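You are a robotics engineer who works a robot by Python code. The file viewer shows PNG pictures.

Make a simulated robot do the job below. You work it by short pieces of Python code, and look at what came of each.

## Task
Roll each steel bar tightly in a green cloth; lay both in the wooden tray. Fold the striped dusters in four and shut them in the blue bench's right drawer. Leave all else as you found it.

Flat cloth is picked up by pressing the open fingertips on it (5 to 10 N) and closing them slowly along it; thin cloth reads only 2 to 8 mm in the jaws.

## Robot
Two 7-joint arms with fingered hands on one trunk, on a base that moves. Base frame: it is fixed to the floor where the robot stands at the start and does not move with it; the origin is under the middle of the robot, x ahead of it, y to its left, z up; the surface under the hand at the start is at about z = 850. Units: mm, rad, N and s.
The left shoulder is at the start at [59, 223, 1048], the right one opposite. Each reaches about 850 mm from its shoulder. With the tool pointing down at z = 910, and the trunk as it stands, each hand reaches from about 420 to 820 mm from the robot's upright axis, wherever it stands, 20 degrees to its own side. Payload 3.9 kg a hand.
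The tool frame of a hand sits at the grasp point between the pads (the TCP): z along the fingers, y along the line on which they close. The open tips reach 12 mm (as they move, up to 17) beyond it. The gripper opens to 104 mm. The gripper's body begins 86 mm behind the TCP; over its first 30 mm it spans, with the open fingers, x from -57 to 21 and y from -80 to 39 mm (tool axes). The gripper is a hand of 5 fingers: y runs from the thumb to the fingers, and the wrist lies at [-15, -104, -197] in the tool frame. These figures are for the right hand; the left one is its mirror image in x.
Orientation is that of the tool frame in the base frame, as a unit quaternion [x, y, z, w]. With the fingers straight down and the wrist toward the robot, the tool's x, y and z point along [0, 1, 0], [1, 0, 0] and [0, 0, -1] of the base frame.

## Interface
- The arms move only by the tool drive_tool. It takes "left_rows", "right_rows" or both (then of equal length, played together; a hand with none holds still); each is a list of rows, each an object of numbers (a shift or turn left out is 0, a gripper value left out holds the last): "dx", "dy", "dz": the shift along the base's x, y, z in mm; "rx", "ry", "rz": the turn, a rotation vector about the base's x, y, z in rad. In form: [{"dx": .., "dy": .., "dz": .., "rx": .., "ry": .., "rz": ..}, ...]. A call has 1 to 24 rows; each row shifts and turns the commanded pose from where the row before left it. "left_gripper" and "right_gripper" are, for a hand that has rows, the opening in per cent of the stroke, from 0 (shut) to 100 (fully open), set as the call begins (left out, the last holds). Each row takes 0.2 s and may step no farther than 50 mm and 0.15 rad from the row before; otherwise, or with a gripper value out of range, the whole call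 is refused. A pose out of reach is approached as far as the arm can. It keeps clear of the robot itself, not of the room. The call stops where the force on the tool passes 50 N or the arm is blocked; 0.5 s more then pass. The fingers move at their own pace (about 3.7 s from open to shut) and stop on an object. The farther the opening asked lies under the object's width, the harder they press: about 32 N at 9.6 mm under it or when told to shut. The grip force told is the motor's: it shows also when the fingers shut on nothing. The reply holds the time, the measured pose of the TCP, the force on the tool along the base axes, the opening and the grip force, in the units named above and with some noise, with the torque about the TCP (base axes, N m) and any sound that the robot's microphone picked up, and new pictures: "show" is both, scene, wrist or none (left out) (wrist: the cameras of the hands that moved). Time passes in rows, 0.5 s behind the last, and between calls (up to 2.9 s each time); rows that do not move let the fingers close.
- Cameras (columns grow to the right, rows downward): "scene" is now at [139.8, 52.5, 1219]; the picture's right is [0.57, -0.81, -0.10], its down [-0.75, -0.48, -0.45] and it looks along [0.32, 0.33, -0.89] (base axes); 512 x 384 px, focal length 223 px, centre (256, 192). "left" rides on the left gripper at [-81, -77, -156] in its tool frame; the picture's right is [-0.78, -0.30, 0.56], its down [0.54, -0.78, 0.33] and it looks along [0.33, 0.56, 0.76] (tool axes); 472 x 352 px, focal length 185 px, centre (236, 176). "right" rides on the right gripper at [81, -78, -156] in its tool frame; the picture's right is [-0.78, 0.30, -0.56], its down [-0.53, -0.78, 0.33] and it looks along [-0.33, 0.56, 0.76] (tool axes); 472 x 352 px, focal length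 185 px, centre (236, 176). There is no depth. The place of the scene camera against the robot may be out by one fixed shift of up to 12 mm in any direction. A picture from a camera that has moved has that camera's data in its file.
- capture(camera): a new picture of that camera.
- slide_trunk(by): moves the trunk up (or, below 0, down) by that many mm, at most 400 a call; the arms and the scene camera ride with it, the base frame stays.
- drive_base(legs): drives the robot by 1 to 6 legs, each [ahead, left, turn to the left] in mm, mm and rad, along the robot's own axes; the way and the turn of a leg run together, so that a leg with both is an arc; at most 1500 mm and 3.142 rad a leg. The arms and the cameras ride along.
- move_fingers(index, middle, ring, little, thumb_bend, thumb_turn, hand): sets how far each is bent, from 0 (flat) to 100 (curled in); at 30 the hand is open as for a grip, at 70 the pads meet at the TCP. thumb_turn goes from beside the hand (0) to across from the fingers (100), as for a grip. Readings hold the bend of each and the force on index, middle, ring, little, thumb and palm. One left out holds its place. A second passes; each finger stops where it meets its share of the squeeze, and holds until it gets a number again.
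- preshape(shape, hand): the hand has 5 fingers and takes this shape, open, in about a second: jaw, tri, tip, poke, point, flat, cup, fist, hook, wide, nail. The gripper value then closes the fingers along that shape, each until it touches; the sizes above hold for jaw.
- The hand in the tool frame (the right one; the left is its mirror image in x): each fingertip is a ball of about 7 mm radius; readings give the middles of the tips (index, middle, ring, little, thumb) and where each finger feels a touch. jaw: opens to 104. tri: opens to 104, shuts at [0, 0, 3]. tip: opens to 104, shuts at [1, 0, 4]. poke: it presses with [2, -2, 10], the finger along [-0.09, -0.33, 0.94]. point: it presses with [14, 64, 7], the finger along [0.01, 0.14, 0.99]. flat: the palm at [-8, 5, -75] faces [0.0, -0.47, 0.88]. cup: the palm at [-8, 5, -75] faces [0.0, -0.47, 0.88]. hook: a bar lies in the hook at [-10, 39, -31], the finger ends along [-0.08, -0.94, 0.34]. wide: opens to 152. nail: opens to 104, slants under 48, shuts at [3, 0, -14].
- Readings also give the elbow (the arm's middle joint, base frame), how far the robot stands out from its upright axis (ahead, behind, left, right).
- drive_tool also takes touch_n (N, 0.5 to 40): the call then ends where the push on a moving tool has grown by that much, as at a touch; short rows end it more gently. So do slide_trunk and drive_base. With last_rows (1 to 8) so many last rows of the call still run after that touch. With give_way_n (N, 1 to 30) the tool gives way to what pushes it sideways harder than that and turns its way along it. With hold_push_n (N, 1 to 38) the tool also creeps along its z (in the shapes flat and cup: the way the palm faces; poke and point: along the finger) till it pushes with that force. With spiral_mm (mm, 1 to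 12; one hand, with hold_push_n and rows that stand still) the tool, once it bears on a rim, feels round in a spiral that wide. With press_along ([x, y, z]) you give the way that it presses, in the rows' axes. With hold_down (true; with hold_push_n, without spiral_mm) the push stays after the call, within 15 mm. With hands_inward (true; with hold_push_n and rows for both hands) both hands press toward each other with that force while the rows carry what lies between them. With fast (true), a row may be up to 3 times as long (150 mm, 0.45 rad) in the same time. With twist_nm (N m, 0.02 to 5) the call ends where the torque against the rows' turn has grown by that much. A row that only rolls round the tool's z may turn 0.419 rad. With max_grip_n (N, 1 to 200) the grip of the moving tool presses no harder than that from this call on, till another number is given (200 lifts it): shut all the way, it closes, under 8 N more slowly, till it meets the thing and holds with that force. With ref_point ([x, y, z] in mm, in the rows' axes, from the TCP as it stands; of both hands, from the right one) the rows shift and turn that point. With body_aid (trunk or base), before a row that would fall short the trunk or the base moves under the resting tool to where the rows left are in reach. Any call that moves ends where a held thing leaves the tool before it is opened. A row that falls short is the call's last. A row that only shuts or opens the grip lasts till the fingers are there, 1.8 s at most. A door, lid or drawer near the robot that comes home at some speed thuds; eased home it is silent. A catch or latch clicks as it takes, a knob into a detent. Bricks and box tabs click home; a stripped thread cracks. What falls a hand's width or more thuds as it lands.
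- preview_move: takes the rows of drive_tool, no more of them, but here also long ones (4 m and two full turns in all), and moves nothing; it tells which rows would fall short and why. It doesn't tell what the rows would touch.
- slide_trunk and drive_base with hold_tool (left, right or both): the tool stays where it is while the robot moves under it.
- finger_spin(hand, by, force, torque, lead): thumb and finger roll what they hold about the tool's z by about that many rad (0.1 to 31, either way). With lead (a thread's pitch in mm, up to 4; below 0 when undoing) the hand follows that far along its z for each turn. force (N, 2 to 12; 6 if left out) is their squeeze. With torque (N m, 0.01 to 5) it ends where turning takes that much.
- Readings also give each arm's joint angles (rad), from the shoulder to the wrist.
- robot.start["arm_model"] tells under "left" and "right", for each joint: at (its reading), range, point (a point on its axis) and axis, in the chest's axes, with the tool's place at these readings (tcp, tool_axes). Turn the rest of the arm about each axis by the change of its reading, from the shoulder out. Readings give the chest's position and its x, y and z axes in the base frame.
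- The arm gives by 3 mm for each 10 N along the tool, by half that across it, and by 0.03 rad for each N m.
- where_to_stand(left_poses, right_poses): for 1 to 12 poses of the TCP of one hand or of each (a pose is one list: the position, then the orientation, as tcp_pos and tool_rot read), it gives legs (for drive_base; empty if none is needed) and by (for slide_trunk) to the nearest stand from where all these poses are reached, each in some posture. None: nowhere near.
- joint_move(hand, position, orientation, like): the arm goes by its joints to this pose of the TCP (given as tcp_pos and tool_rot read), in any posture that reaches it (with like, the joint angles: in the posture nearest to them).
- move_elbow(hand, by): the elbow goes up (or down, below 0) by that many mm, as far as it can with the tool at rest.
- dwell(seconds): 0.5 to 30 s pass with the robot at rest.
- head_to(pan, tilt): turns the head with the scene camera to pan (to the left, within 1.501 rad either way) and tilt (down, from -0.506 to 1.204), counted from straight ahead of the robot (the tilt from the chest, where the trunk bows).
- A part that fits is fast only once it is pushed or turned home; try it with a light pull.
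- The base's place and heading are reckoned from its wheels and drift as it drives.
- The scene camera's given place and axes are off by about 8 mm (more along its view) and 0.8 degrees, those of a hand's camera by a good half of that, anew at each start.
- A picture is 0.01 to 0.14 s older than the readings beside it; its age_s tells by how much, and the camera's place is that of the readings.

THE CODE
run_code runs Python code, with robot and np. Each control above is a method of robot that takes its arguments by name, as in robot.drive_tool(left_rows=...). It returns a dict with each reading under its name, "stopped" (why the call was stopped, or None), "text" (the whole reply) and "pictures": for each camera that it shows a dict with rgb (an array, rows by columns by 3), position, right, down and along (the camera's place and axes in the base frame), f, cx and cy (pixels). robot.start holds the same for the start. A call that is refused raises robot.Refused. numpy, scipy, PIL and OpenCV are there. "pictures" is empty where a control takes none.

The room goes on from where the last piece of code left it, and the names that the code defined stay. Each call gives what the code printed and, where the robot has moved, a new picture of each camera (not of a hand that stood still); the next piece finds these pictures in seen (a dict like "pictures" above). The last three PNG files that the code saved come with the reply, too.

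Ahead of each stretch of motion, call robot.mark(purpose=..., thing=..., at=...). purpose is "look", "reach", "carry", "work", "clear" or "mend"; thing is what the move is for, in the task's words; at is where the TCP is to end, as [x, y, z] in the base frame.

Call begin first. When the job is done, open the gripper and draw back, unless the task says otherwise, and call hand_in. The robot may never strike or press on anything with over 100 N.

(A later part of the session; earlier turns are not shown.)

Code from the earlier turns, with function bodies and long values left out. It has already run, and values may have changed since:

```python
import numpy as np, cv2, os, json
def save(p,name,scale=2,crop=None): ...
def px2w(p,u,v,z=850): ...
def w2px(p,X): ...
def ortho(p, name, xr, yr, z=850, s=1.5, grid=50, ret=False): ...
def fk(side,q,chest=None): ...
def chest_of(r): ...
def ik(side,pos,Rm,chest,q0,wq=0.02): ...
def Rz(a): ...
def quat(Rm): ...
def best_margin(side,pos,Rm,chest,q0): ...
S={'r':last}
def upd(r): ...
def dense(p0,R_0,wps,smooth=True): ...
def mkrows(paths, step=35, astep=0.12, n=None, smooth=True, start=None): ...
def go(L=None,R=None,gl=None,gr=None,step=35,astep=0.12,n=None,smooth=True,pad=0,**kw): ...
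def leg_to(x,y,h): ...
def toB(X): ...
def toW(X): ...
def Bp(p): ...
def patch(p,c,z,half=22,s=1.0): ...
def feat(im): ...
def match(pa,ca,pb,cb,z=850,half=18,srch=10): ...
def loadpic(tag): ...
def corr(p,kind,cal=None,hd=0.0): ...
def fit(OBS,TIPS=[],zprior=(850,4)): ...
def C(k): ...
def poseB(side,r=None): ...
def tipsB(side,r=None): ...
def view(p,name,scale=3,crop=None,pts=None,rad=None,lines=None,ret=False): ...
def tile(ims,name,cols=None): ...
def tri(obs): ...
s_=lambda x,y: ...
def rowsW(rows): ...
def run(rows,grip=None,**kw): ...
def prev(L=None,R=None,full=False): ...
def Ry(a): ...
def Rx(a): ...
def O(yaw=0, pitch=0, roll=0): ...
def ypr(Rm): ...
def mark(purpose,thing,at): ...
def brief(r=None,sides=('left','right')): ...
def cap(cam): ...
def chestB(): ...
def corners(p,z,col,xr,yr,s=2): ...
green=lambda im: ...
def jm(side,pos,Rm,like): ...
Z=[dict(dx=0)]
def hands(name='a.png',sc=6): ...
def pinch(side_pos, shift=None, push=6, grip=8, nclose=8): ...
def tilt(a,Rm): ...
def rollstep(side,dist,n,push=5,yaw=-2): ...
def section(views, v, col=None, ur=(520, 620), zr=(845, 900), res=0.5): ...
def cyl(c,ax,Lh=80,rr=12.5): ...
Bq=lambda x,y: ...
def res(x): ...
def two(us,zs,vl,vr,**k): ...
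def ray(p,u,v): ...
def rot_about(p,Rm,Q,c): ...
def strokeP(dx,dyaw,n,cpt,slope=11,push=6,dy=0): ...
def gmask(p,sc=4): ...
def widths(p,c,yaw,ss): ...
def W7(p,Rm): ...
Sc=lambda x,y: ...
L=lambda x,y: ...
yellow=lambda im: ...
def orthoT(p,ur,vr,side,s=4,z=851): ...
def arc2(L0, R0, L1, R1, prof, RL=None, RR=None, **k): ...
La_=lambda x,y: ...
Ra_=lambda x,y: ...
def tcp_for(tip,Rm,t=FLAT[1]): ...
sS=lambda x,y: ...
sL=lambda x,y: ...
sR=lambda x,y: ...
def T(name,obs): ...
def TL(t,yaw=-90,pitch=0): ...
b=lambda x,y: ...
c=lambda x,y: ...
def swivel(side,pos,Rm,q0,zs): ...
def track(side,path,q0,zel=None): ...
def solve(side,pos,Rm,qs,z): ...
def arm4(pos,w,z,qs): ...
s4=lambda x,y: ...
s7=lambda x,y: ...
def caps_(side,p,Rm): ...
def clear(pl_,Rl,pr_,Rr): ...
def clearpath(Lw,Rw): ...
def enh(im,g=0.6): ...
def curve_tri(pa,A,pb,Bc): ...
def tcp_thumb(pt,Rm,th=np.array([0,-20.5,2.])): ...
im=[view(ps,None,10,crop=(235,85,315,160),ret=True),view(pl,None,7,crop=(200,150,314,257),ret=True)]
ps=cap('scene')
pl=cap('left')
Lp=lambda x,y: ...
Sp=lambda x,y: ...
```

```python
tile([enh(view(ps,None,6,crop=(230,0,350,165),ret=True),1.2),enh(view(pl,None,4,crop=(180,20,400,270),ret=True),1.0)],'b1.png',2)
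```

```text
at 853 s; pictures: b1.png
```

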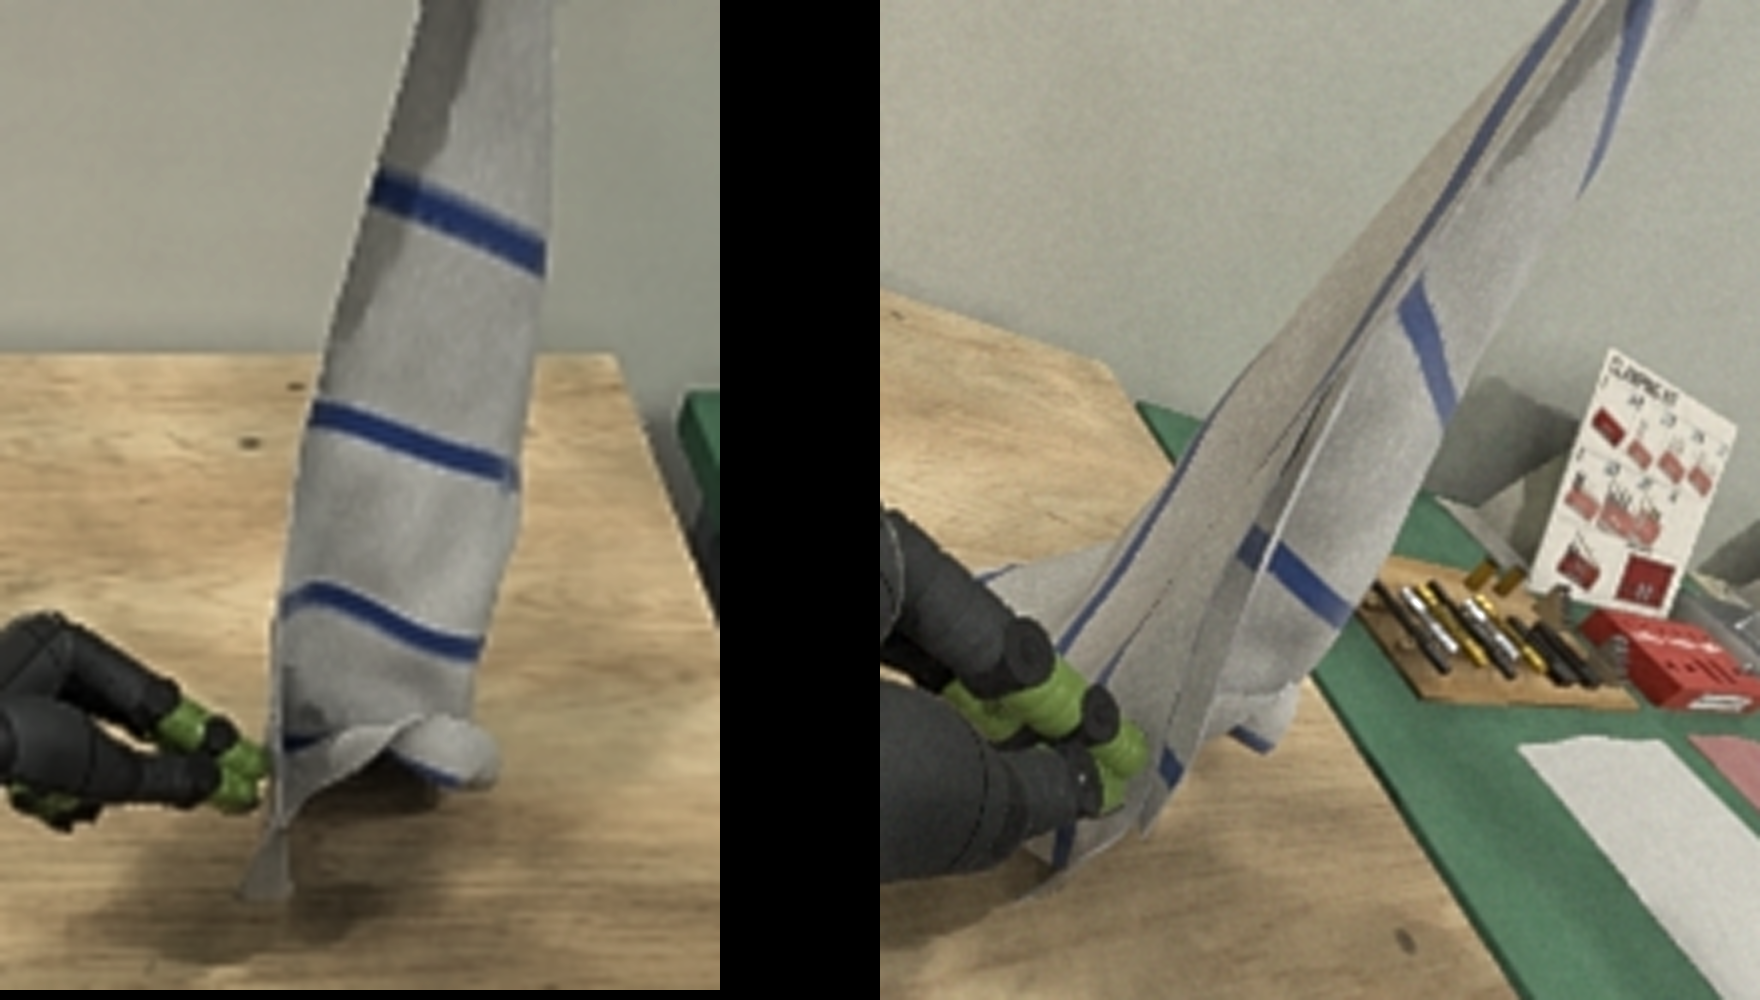

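View /workdir/runs/start0/b1.png

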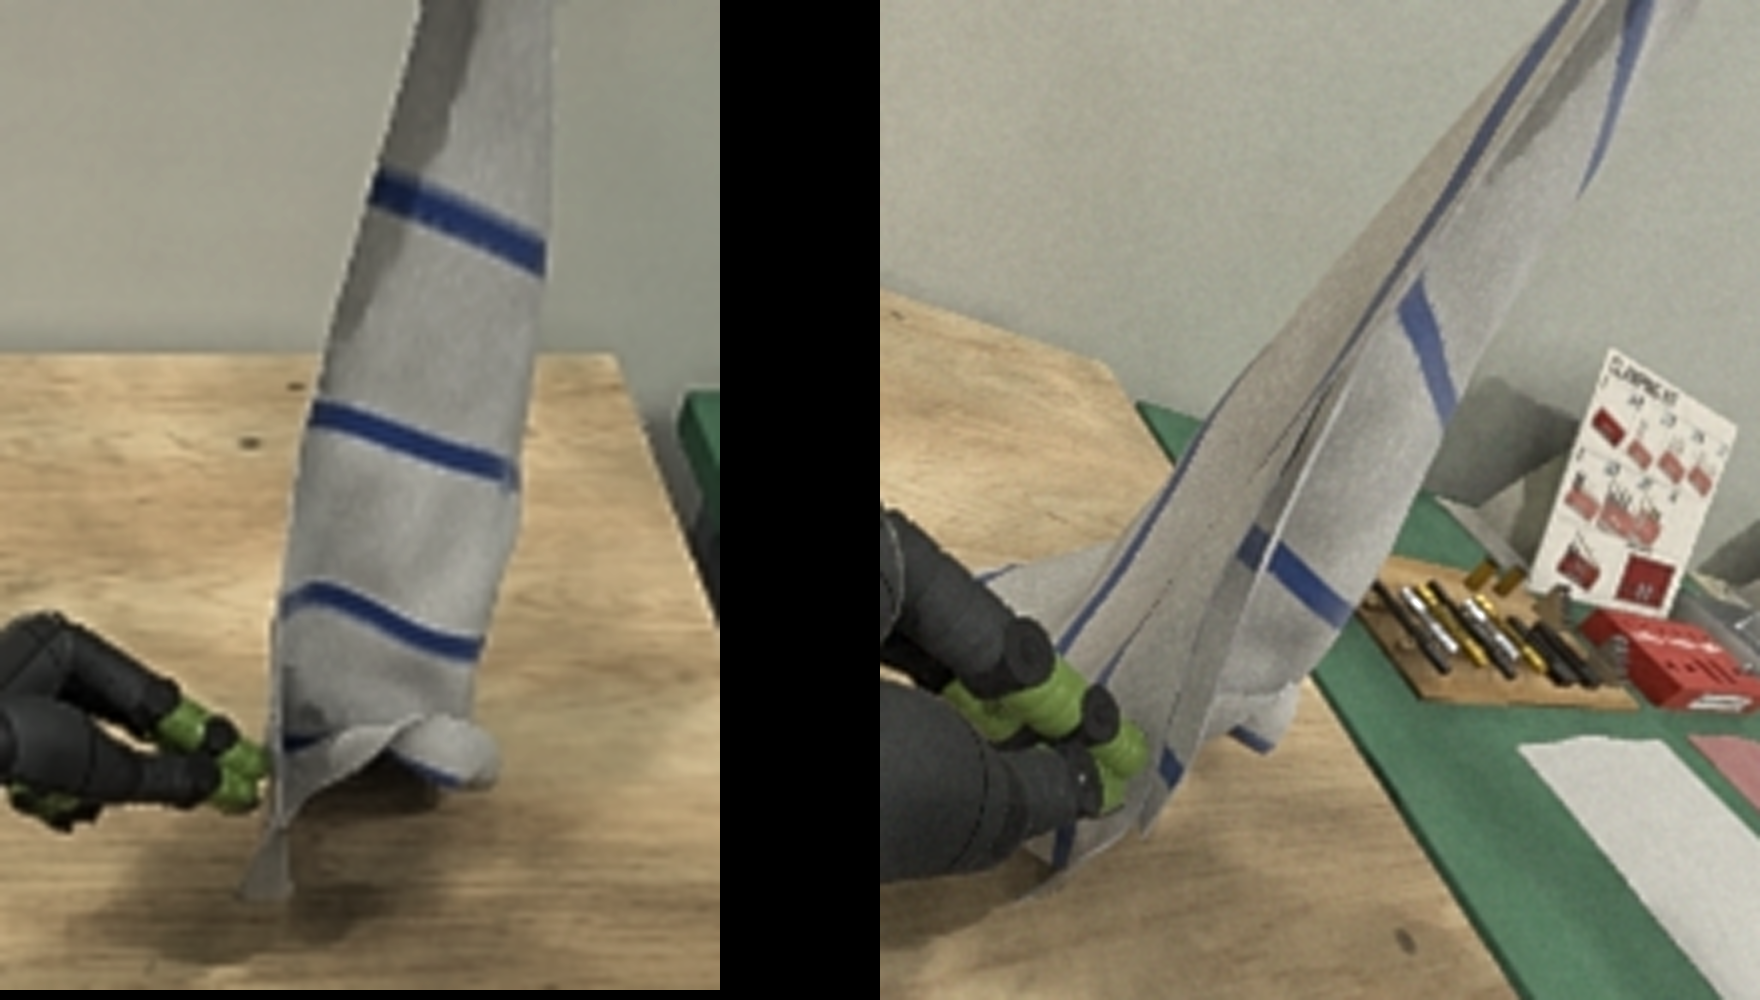

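```python
mark('mend','white and blue striped duster',[455,40,1195])
Rw=[(np.array([483,-5,1203.]),None),(np.array([455,42,1196.]),None)]
Lw=[(np.array([425,80,955.]),O(5,5,-62)),(np.array([410,130,940.]),O(12,5,-58))]
prev(L=Lw,R=Rw)
go(L=Lw,R=Rw,gl=28,step=12,pad=4)
brief()
ps=cap('scene'); pl=cap('left')
tile([enh(view(ps,None,8,crop=(205,60,325,180),ret=True),1.2),enh(view(pl,None,6,crop=(200,110,360,270),ret=True),1.0)],'a_o.png',2)
```

```text
PREV: every row is in reach
t 855.9 stopped: None
  left [409.8 129.9 940.3] [ 11.7   4.8 -58.1] F [ 0.6  0.4 -0.3] gap 28.2 grip 0.1 ff [0.0, 0.0, 0.0, 0.1, 0.0, 0.1] elb [102. 518. 931.] m 0.36 j4
  right [ 455.4   43.  1195.8] [ 9.8 55.1 -0. ] F [ 0.4 -0.1 -0.6] gap 0.0 grip 10.7 ff [0.0, 0.0, 0.0, 0.1, 0.1, 0.1] elb [ 246. -237. 1023.] m 0.40 j4
at 856 s; pictures: scene, right, left, a_o.png
```

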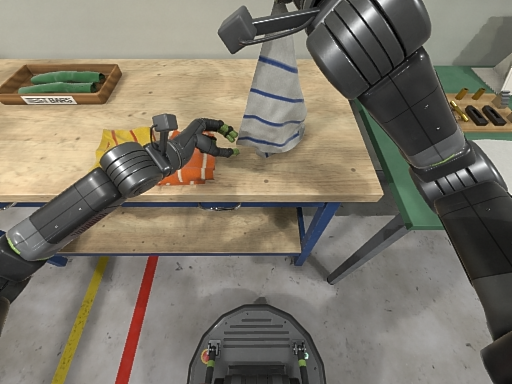

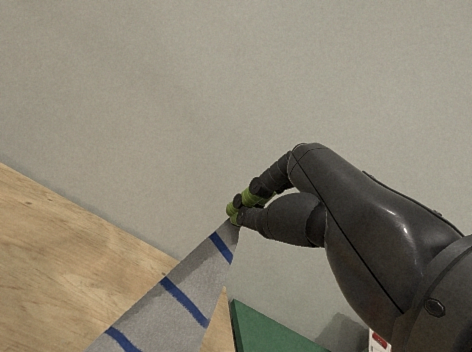

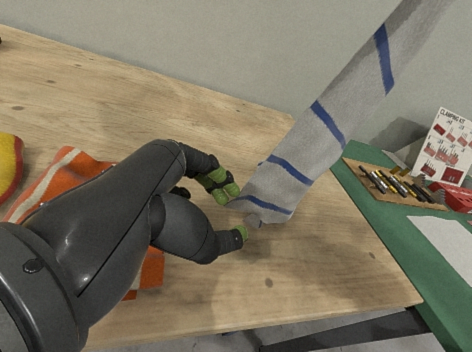

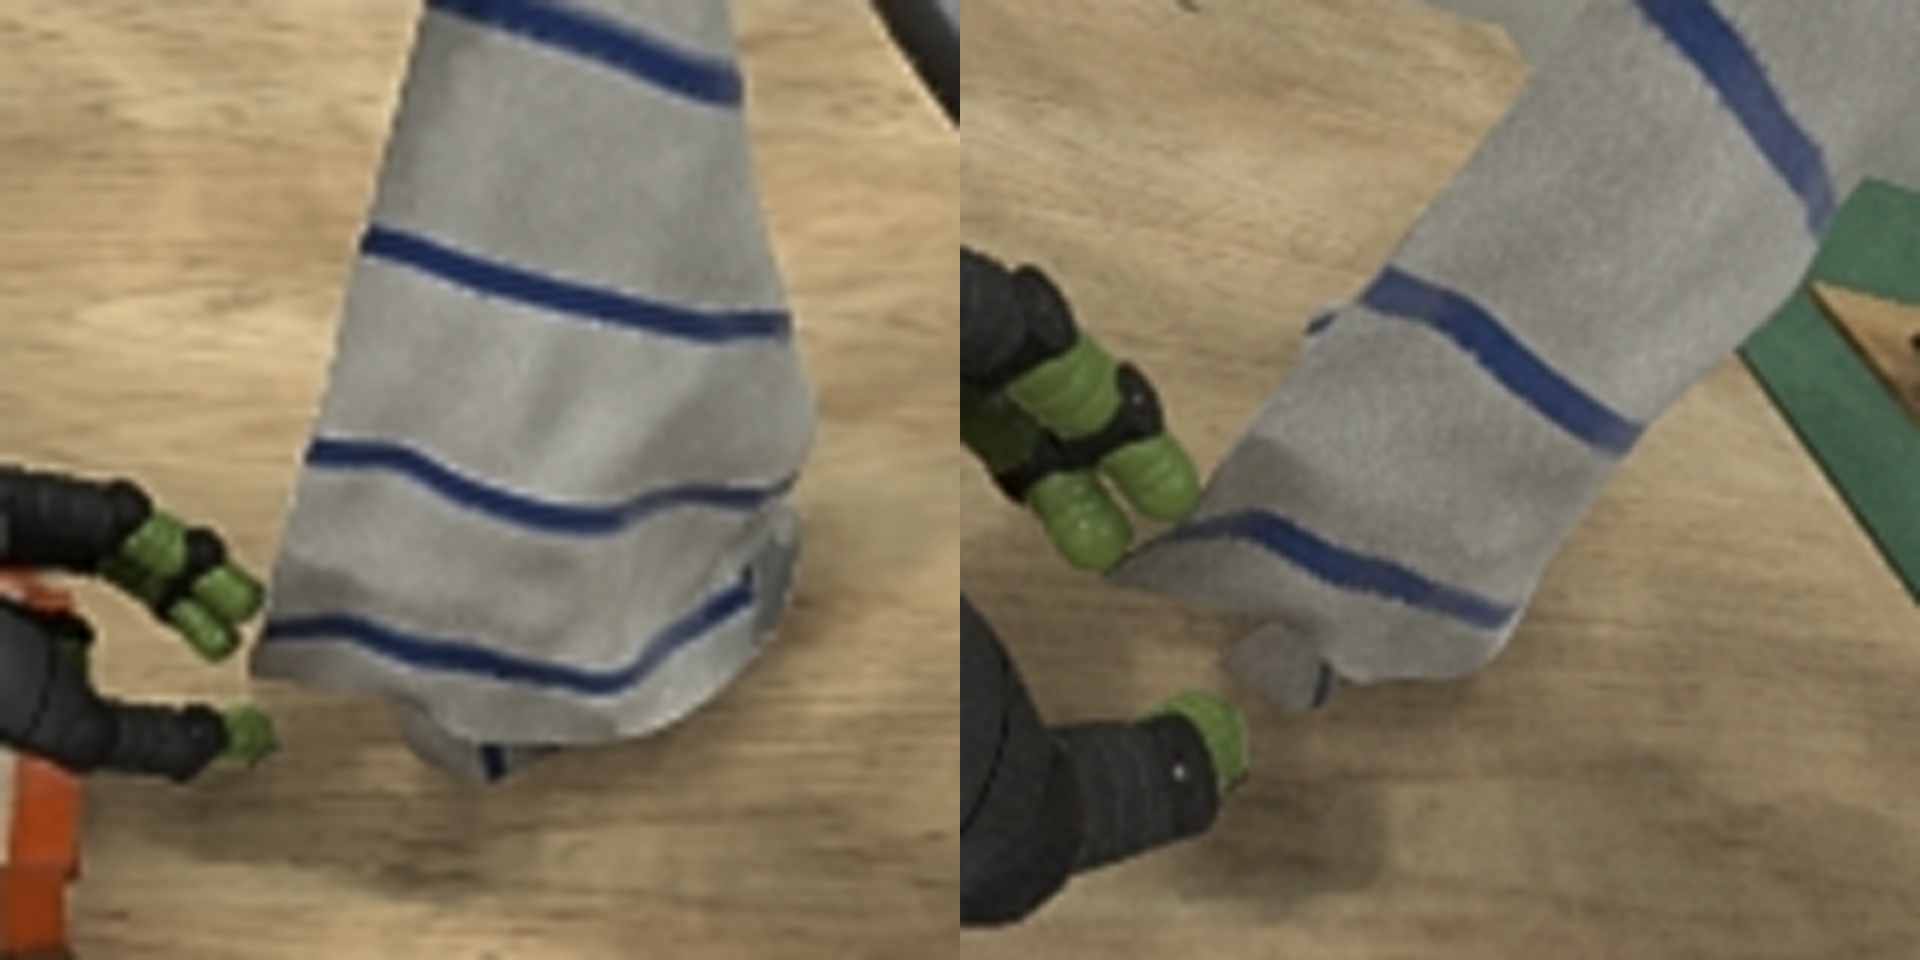

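```python
ps=cap('scene'); pl=cap('left')
tile([enh(view(ps,None,16,crop=(220,115,280,175),ret=True),1.2),enh(view(pl,None,12,crop=(205,165,285,245),ret=True),1.0)],'b1.png',2)
T('tip',[(ps,(205+250/8,60+676/8)),(pl,(200+(1105-960)/6,110+578/6))])
T('s5',[(ps,(205+264/8,60+630/8)),(pl,(200+(1170-960)/6,110+537/6))])
T('s4',[(ps,(205+308/8,60+452/8)),(pl,(200+(1375-960)/6,110+285/6))])
```

```text
tip [438.1 126.2 910.9] [[-0.0, 0.1], [0.1, -0.3]]
s5 [433.2 120.3 933.4] [[-0.1, 0.5], [0.4, -1.0]]
s4 [441.3 104.3 992.9] [[-0.0, -0.1], [-0.0, 0.1]]
at 856 s; pictures: b1.png
```

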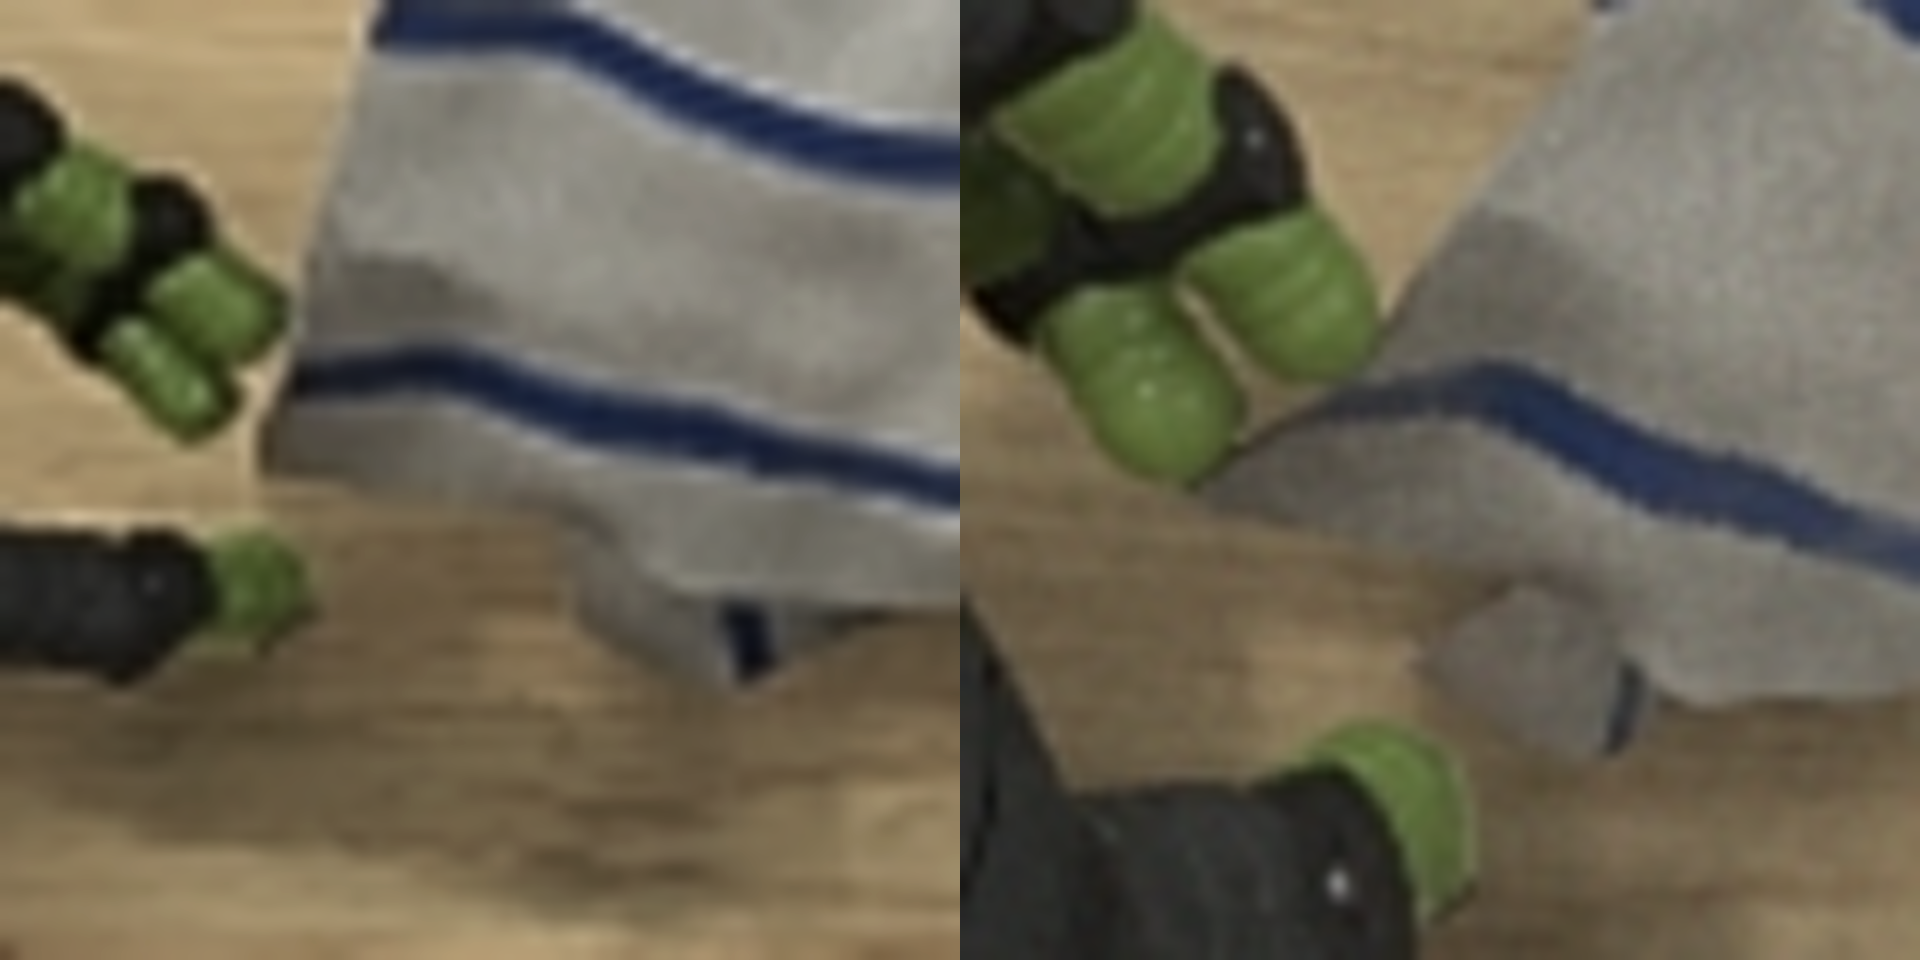

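View /workdir/runs/start0/b1.png

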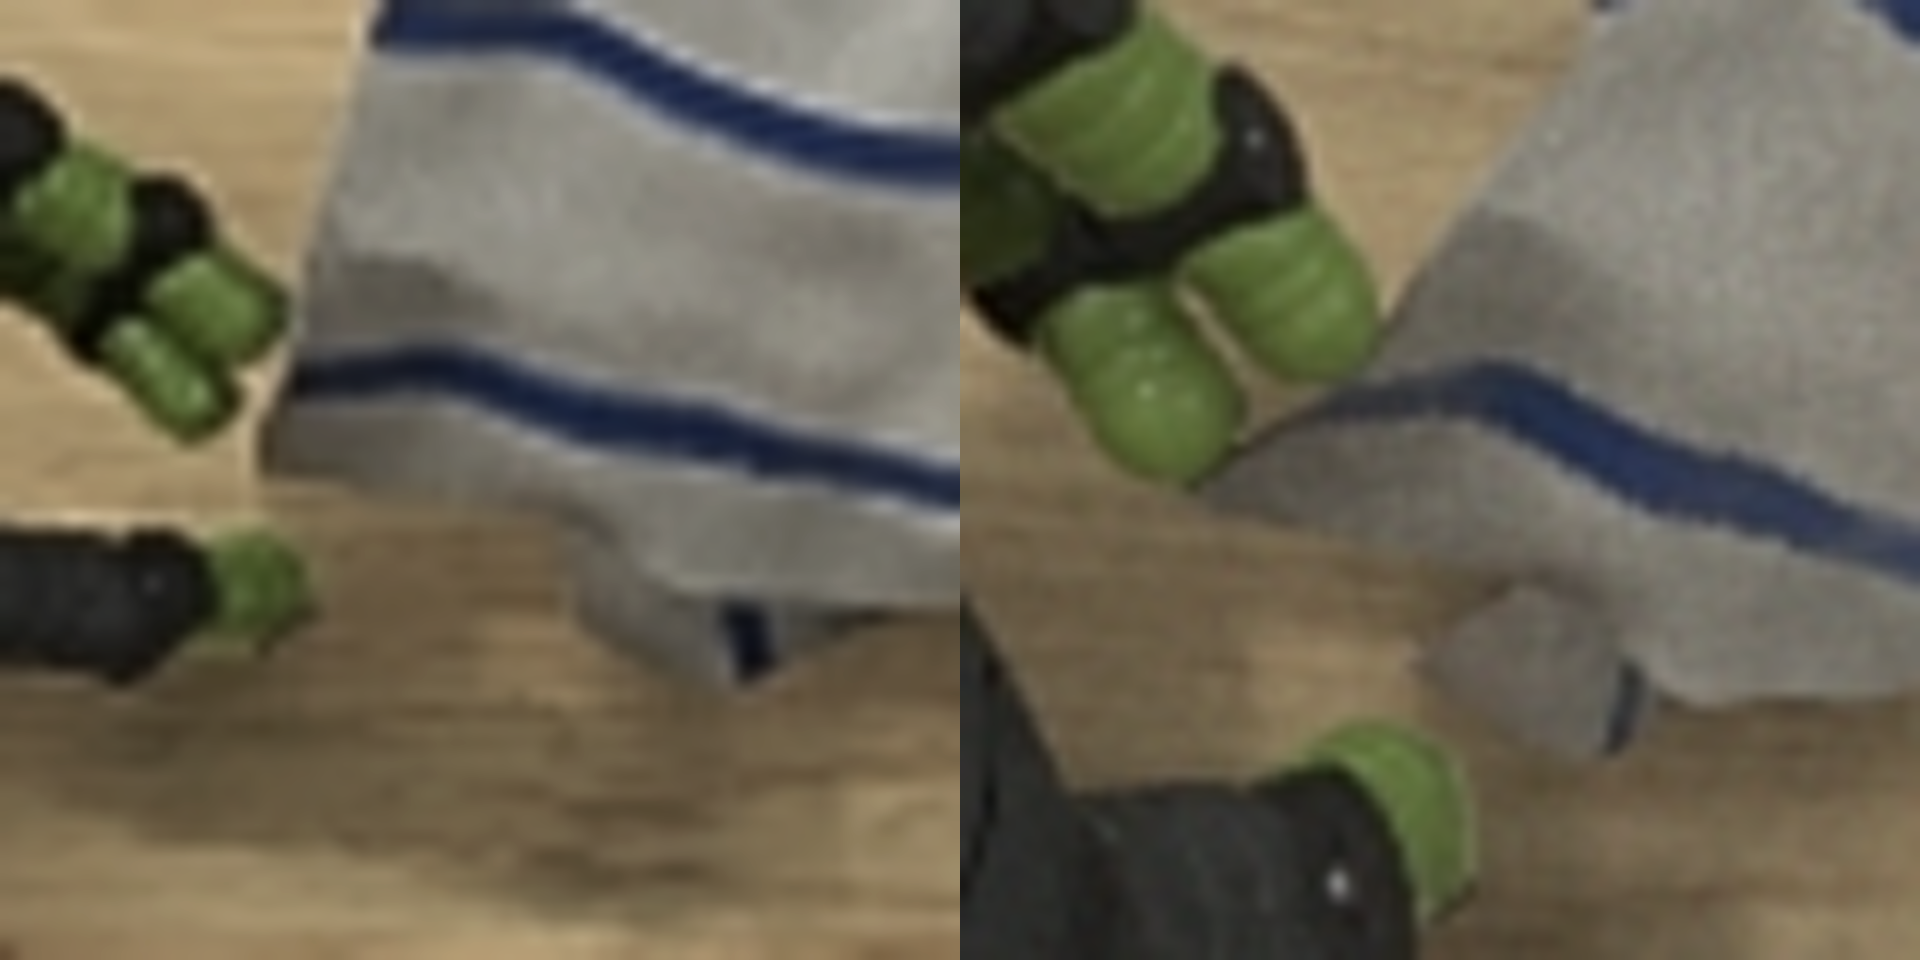

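```python
mark('reach','white and blue striped duster',[437,114,925])
Rl=O(6,5,-60)
go(L=[(np.array([425,140,932.]),O(9,5,-59)),(np.array([437,136,926.]),Rl),(np.array([437,114,925.]),Rl)],step=11,pad=1)
pl=cap('left'); ps=cap('scene'); im=[view(ps,None,12,crop=(215,110,285,175),ret=True),view(pl,None,8,crop=(195,160,300,258),ret=True)]
run({'left':Z*4},{'left':0},max_grip_n=11)
brief(sides=['left']); print(S['r']['left_fingertips'])
pl=cap('left'); ps=cap('scene')
tile(im+[view(ps,None,12,crop=(215,110,285,175),ret=True),view(pl,None,8,crop=(195,160,300,258),ret=True)],'a_o.png',2)
```

```text
t 860.9 stopped: None
  left [436.8 114.2 924.7] [  6.3   5.  -59.9] F [ 0.4  0.5 -0.1] gap 0.0 grip 11.0 ff [0.0, 0.1, 0.0, 0.0, 0.0, 0.0] elb [118. 507. 934.] m 0.54 j4
[[-9.6, 0.1, 2.7], [10.4, -0.7, 2.5], [25.1, -6.7, -60.5], [35.5, -8.0, -66.0], [-0.6, -1.9, 3.0]]
at 862 s; pictures: scene, left, a_o.png
```

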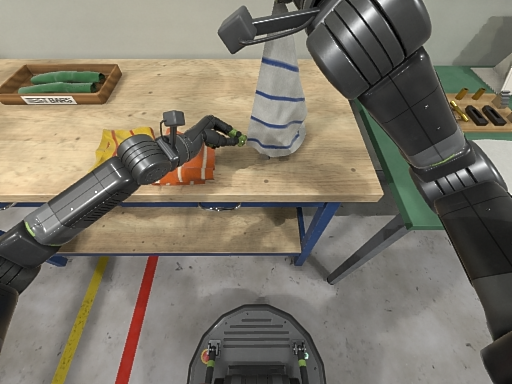

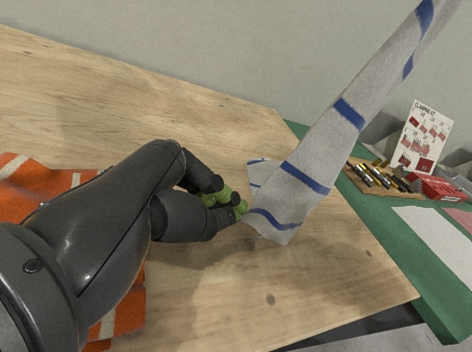

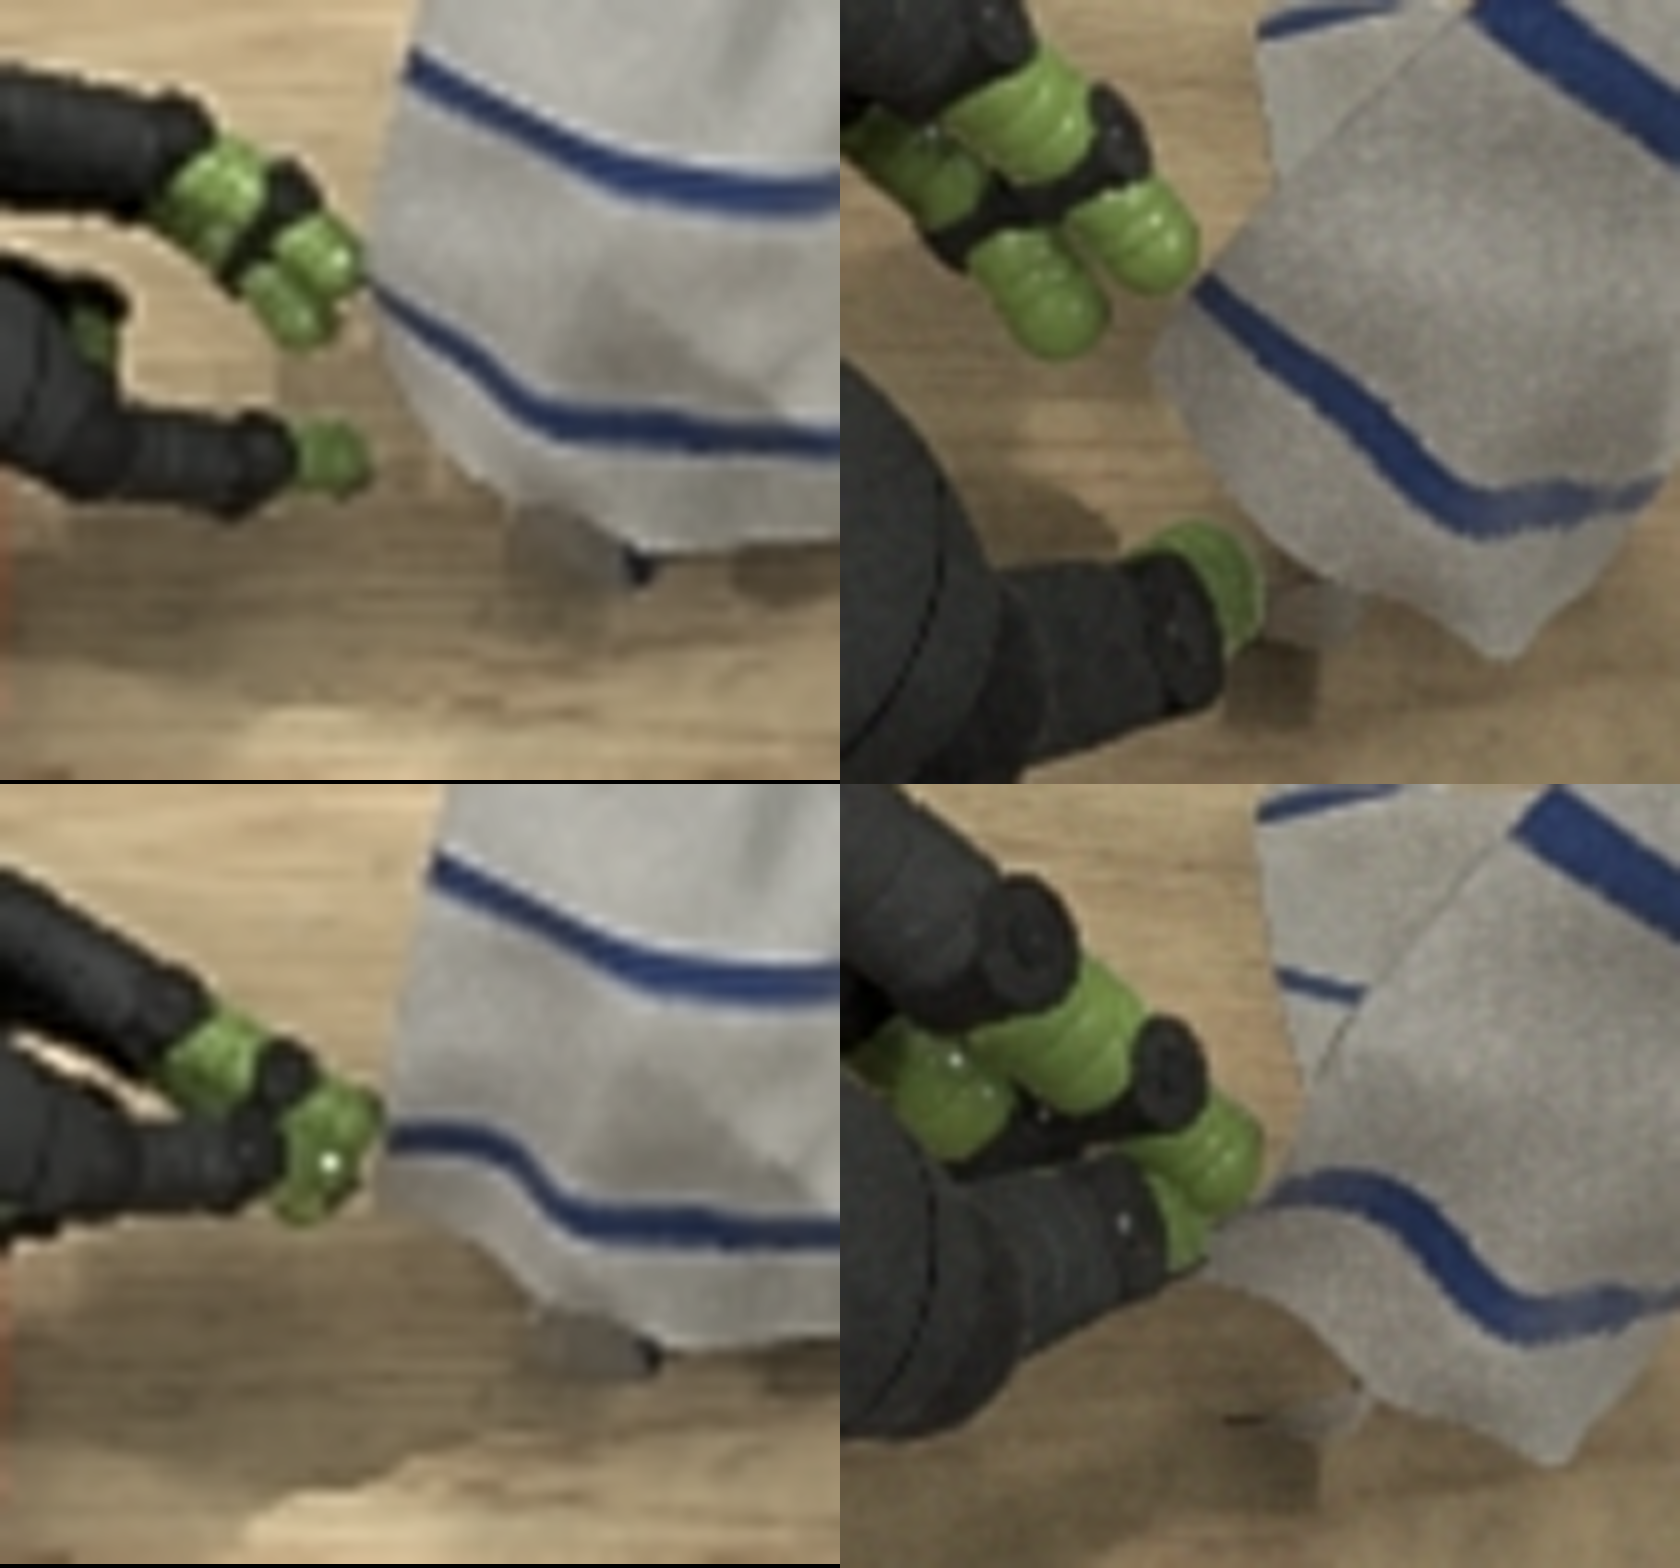

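```python
mark('mend','white and blue striped duster',[440,114,925])
go(L=[(np.array([438,148,928.]),None)],gl=52,step=12,pad=5)
brief(sides=['left']); print(tipsB('left').round())
ps=cap('scene'); pl=cap('left')
tile([enh(view(ps,None,12,crop=(205,105,285,185),ret=True),1.2),enh(view(pl,None,9,crop=(200,150,306,256),ret=True),1.0)],'a_o.png',2)
```

```text
t 864.7 stopped: None
  left [438.2 148.  928.3] [  6.3   5.  -59.9] F [ 0.5  0.2 -0.3] gap 54.1 grip 0.0 ff [0.1, 0.1, 0.0, 0.1, 0.1, 0.1] elb [105. 534. 955.] m 0.54 j4
[[472. 144. 936.]
 [472. 153. 921.]
 [425. 208. 934.]
 [422. 219. 928.]
 [403. 142. 923.]]
at 865 s; pictures: scene, left, a_o.png
```

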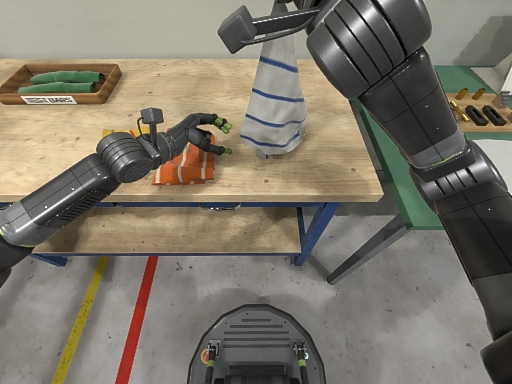

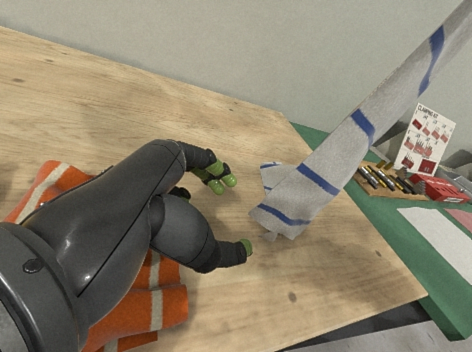

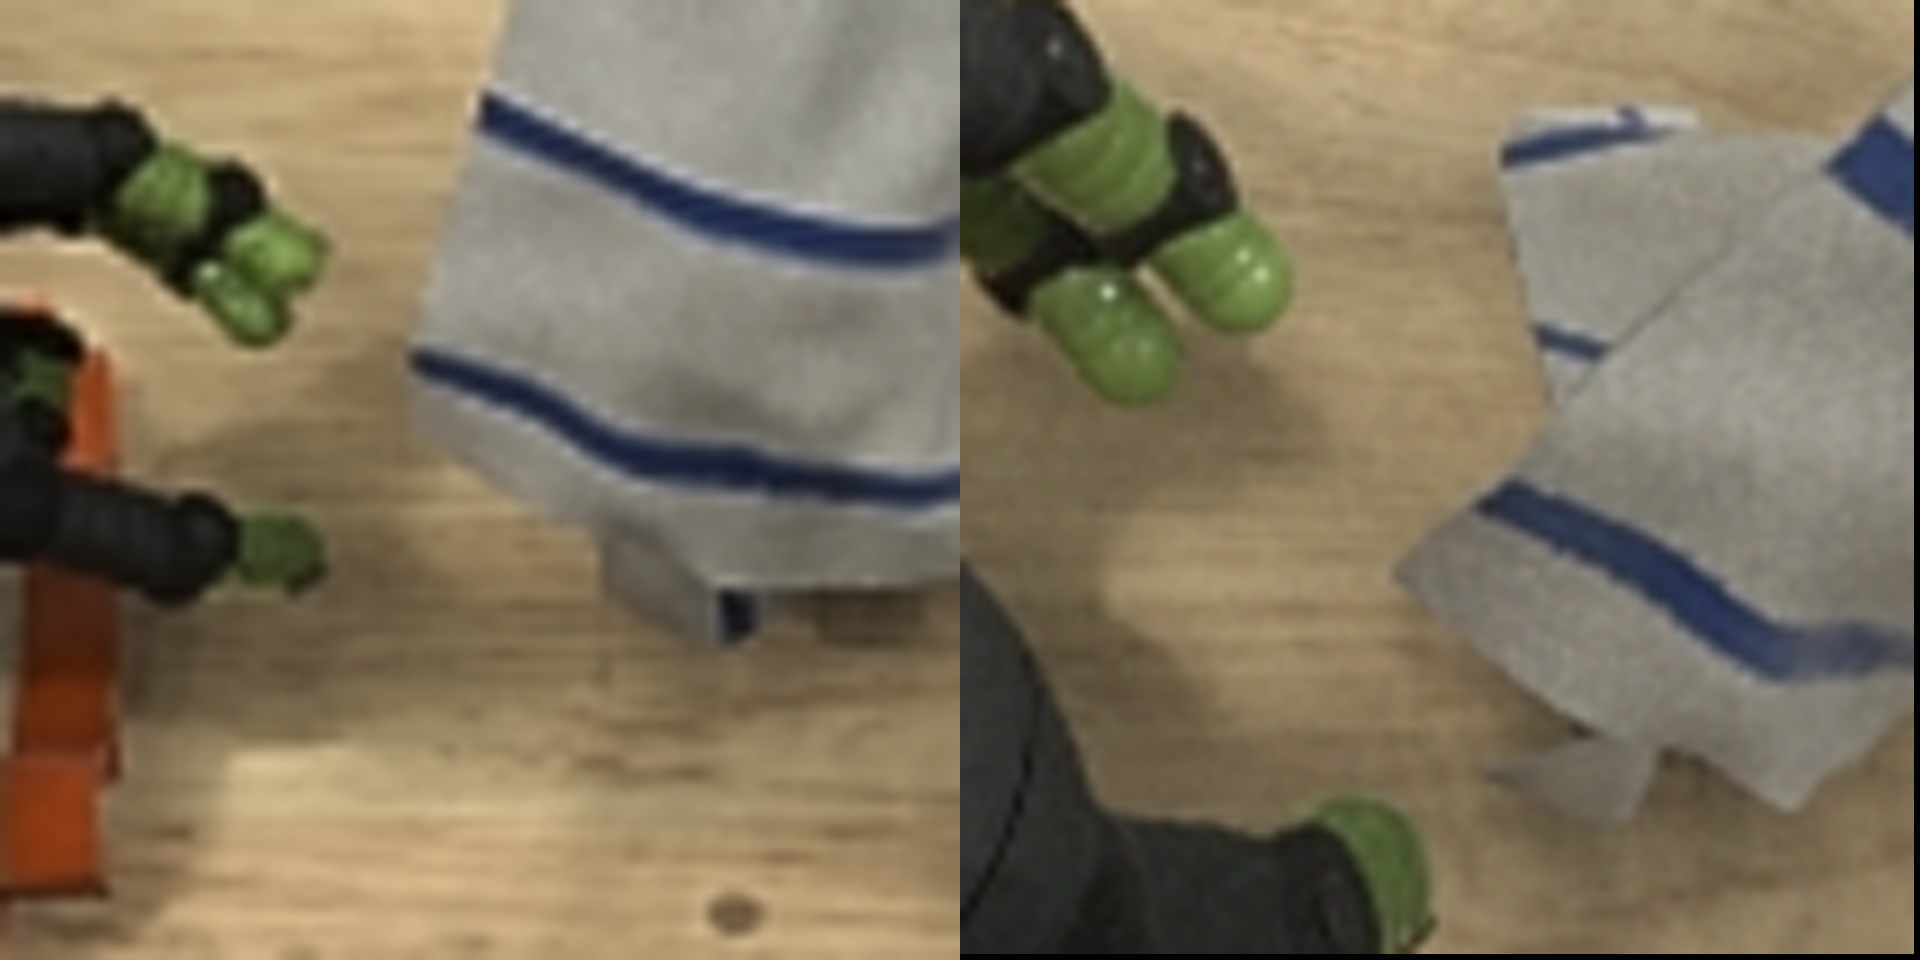

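```python
ps_=ps; pl_=pl
Sp=lambda x,y:(205+x/12,105+y/12); Lp=lambda x,y:(200+(x-960)/9,150+y/9)
T('tip',[(ps,Sp(412,430)),(pl,Lp(1395,575))])
T('s5',[(ps,Sp(412,358)),(pl,Lp(1495,495))])
T('s4',[(ps,Sp(480,110)),(pl,Lp(1850,140))])
T('s5 bend',[(ps,Sp(640,460)),(pl,Lp(1780,660))])
ps=cap('scene'); pl=cap('left')
tile([enh(view(ps,None,12,crop=(205,105,285,185),ret=True),1.2),enh(view(pl,None,9,crop=(200,150,306,256),ret=True),1.0)],'b1.png',2)
```

```text
tip [447.  118.9 913.7] [[-0.1, 0.4], [0.3, -0.8]]
s5 [442.9 117.3 936.9] [[-0.1, 0.5], [0.3, -1.0]]
s4 [447.7 101.3 993. ] [[0.0, 0.3], [0.1, -0.7]]
s5 bend [428.5  71.4 923. ] [[-0.1, 0.4], [0.3, -0.9]]
at 865 s; pictures: b1.png
```

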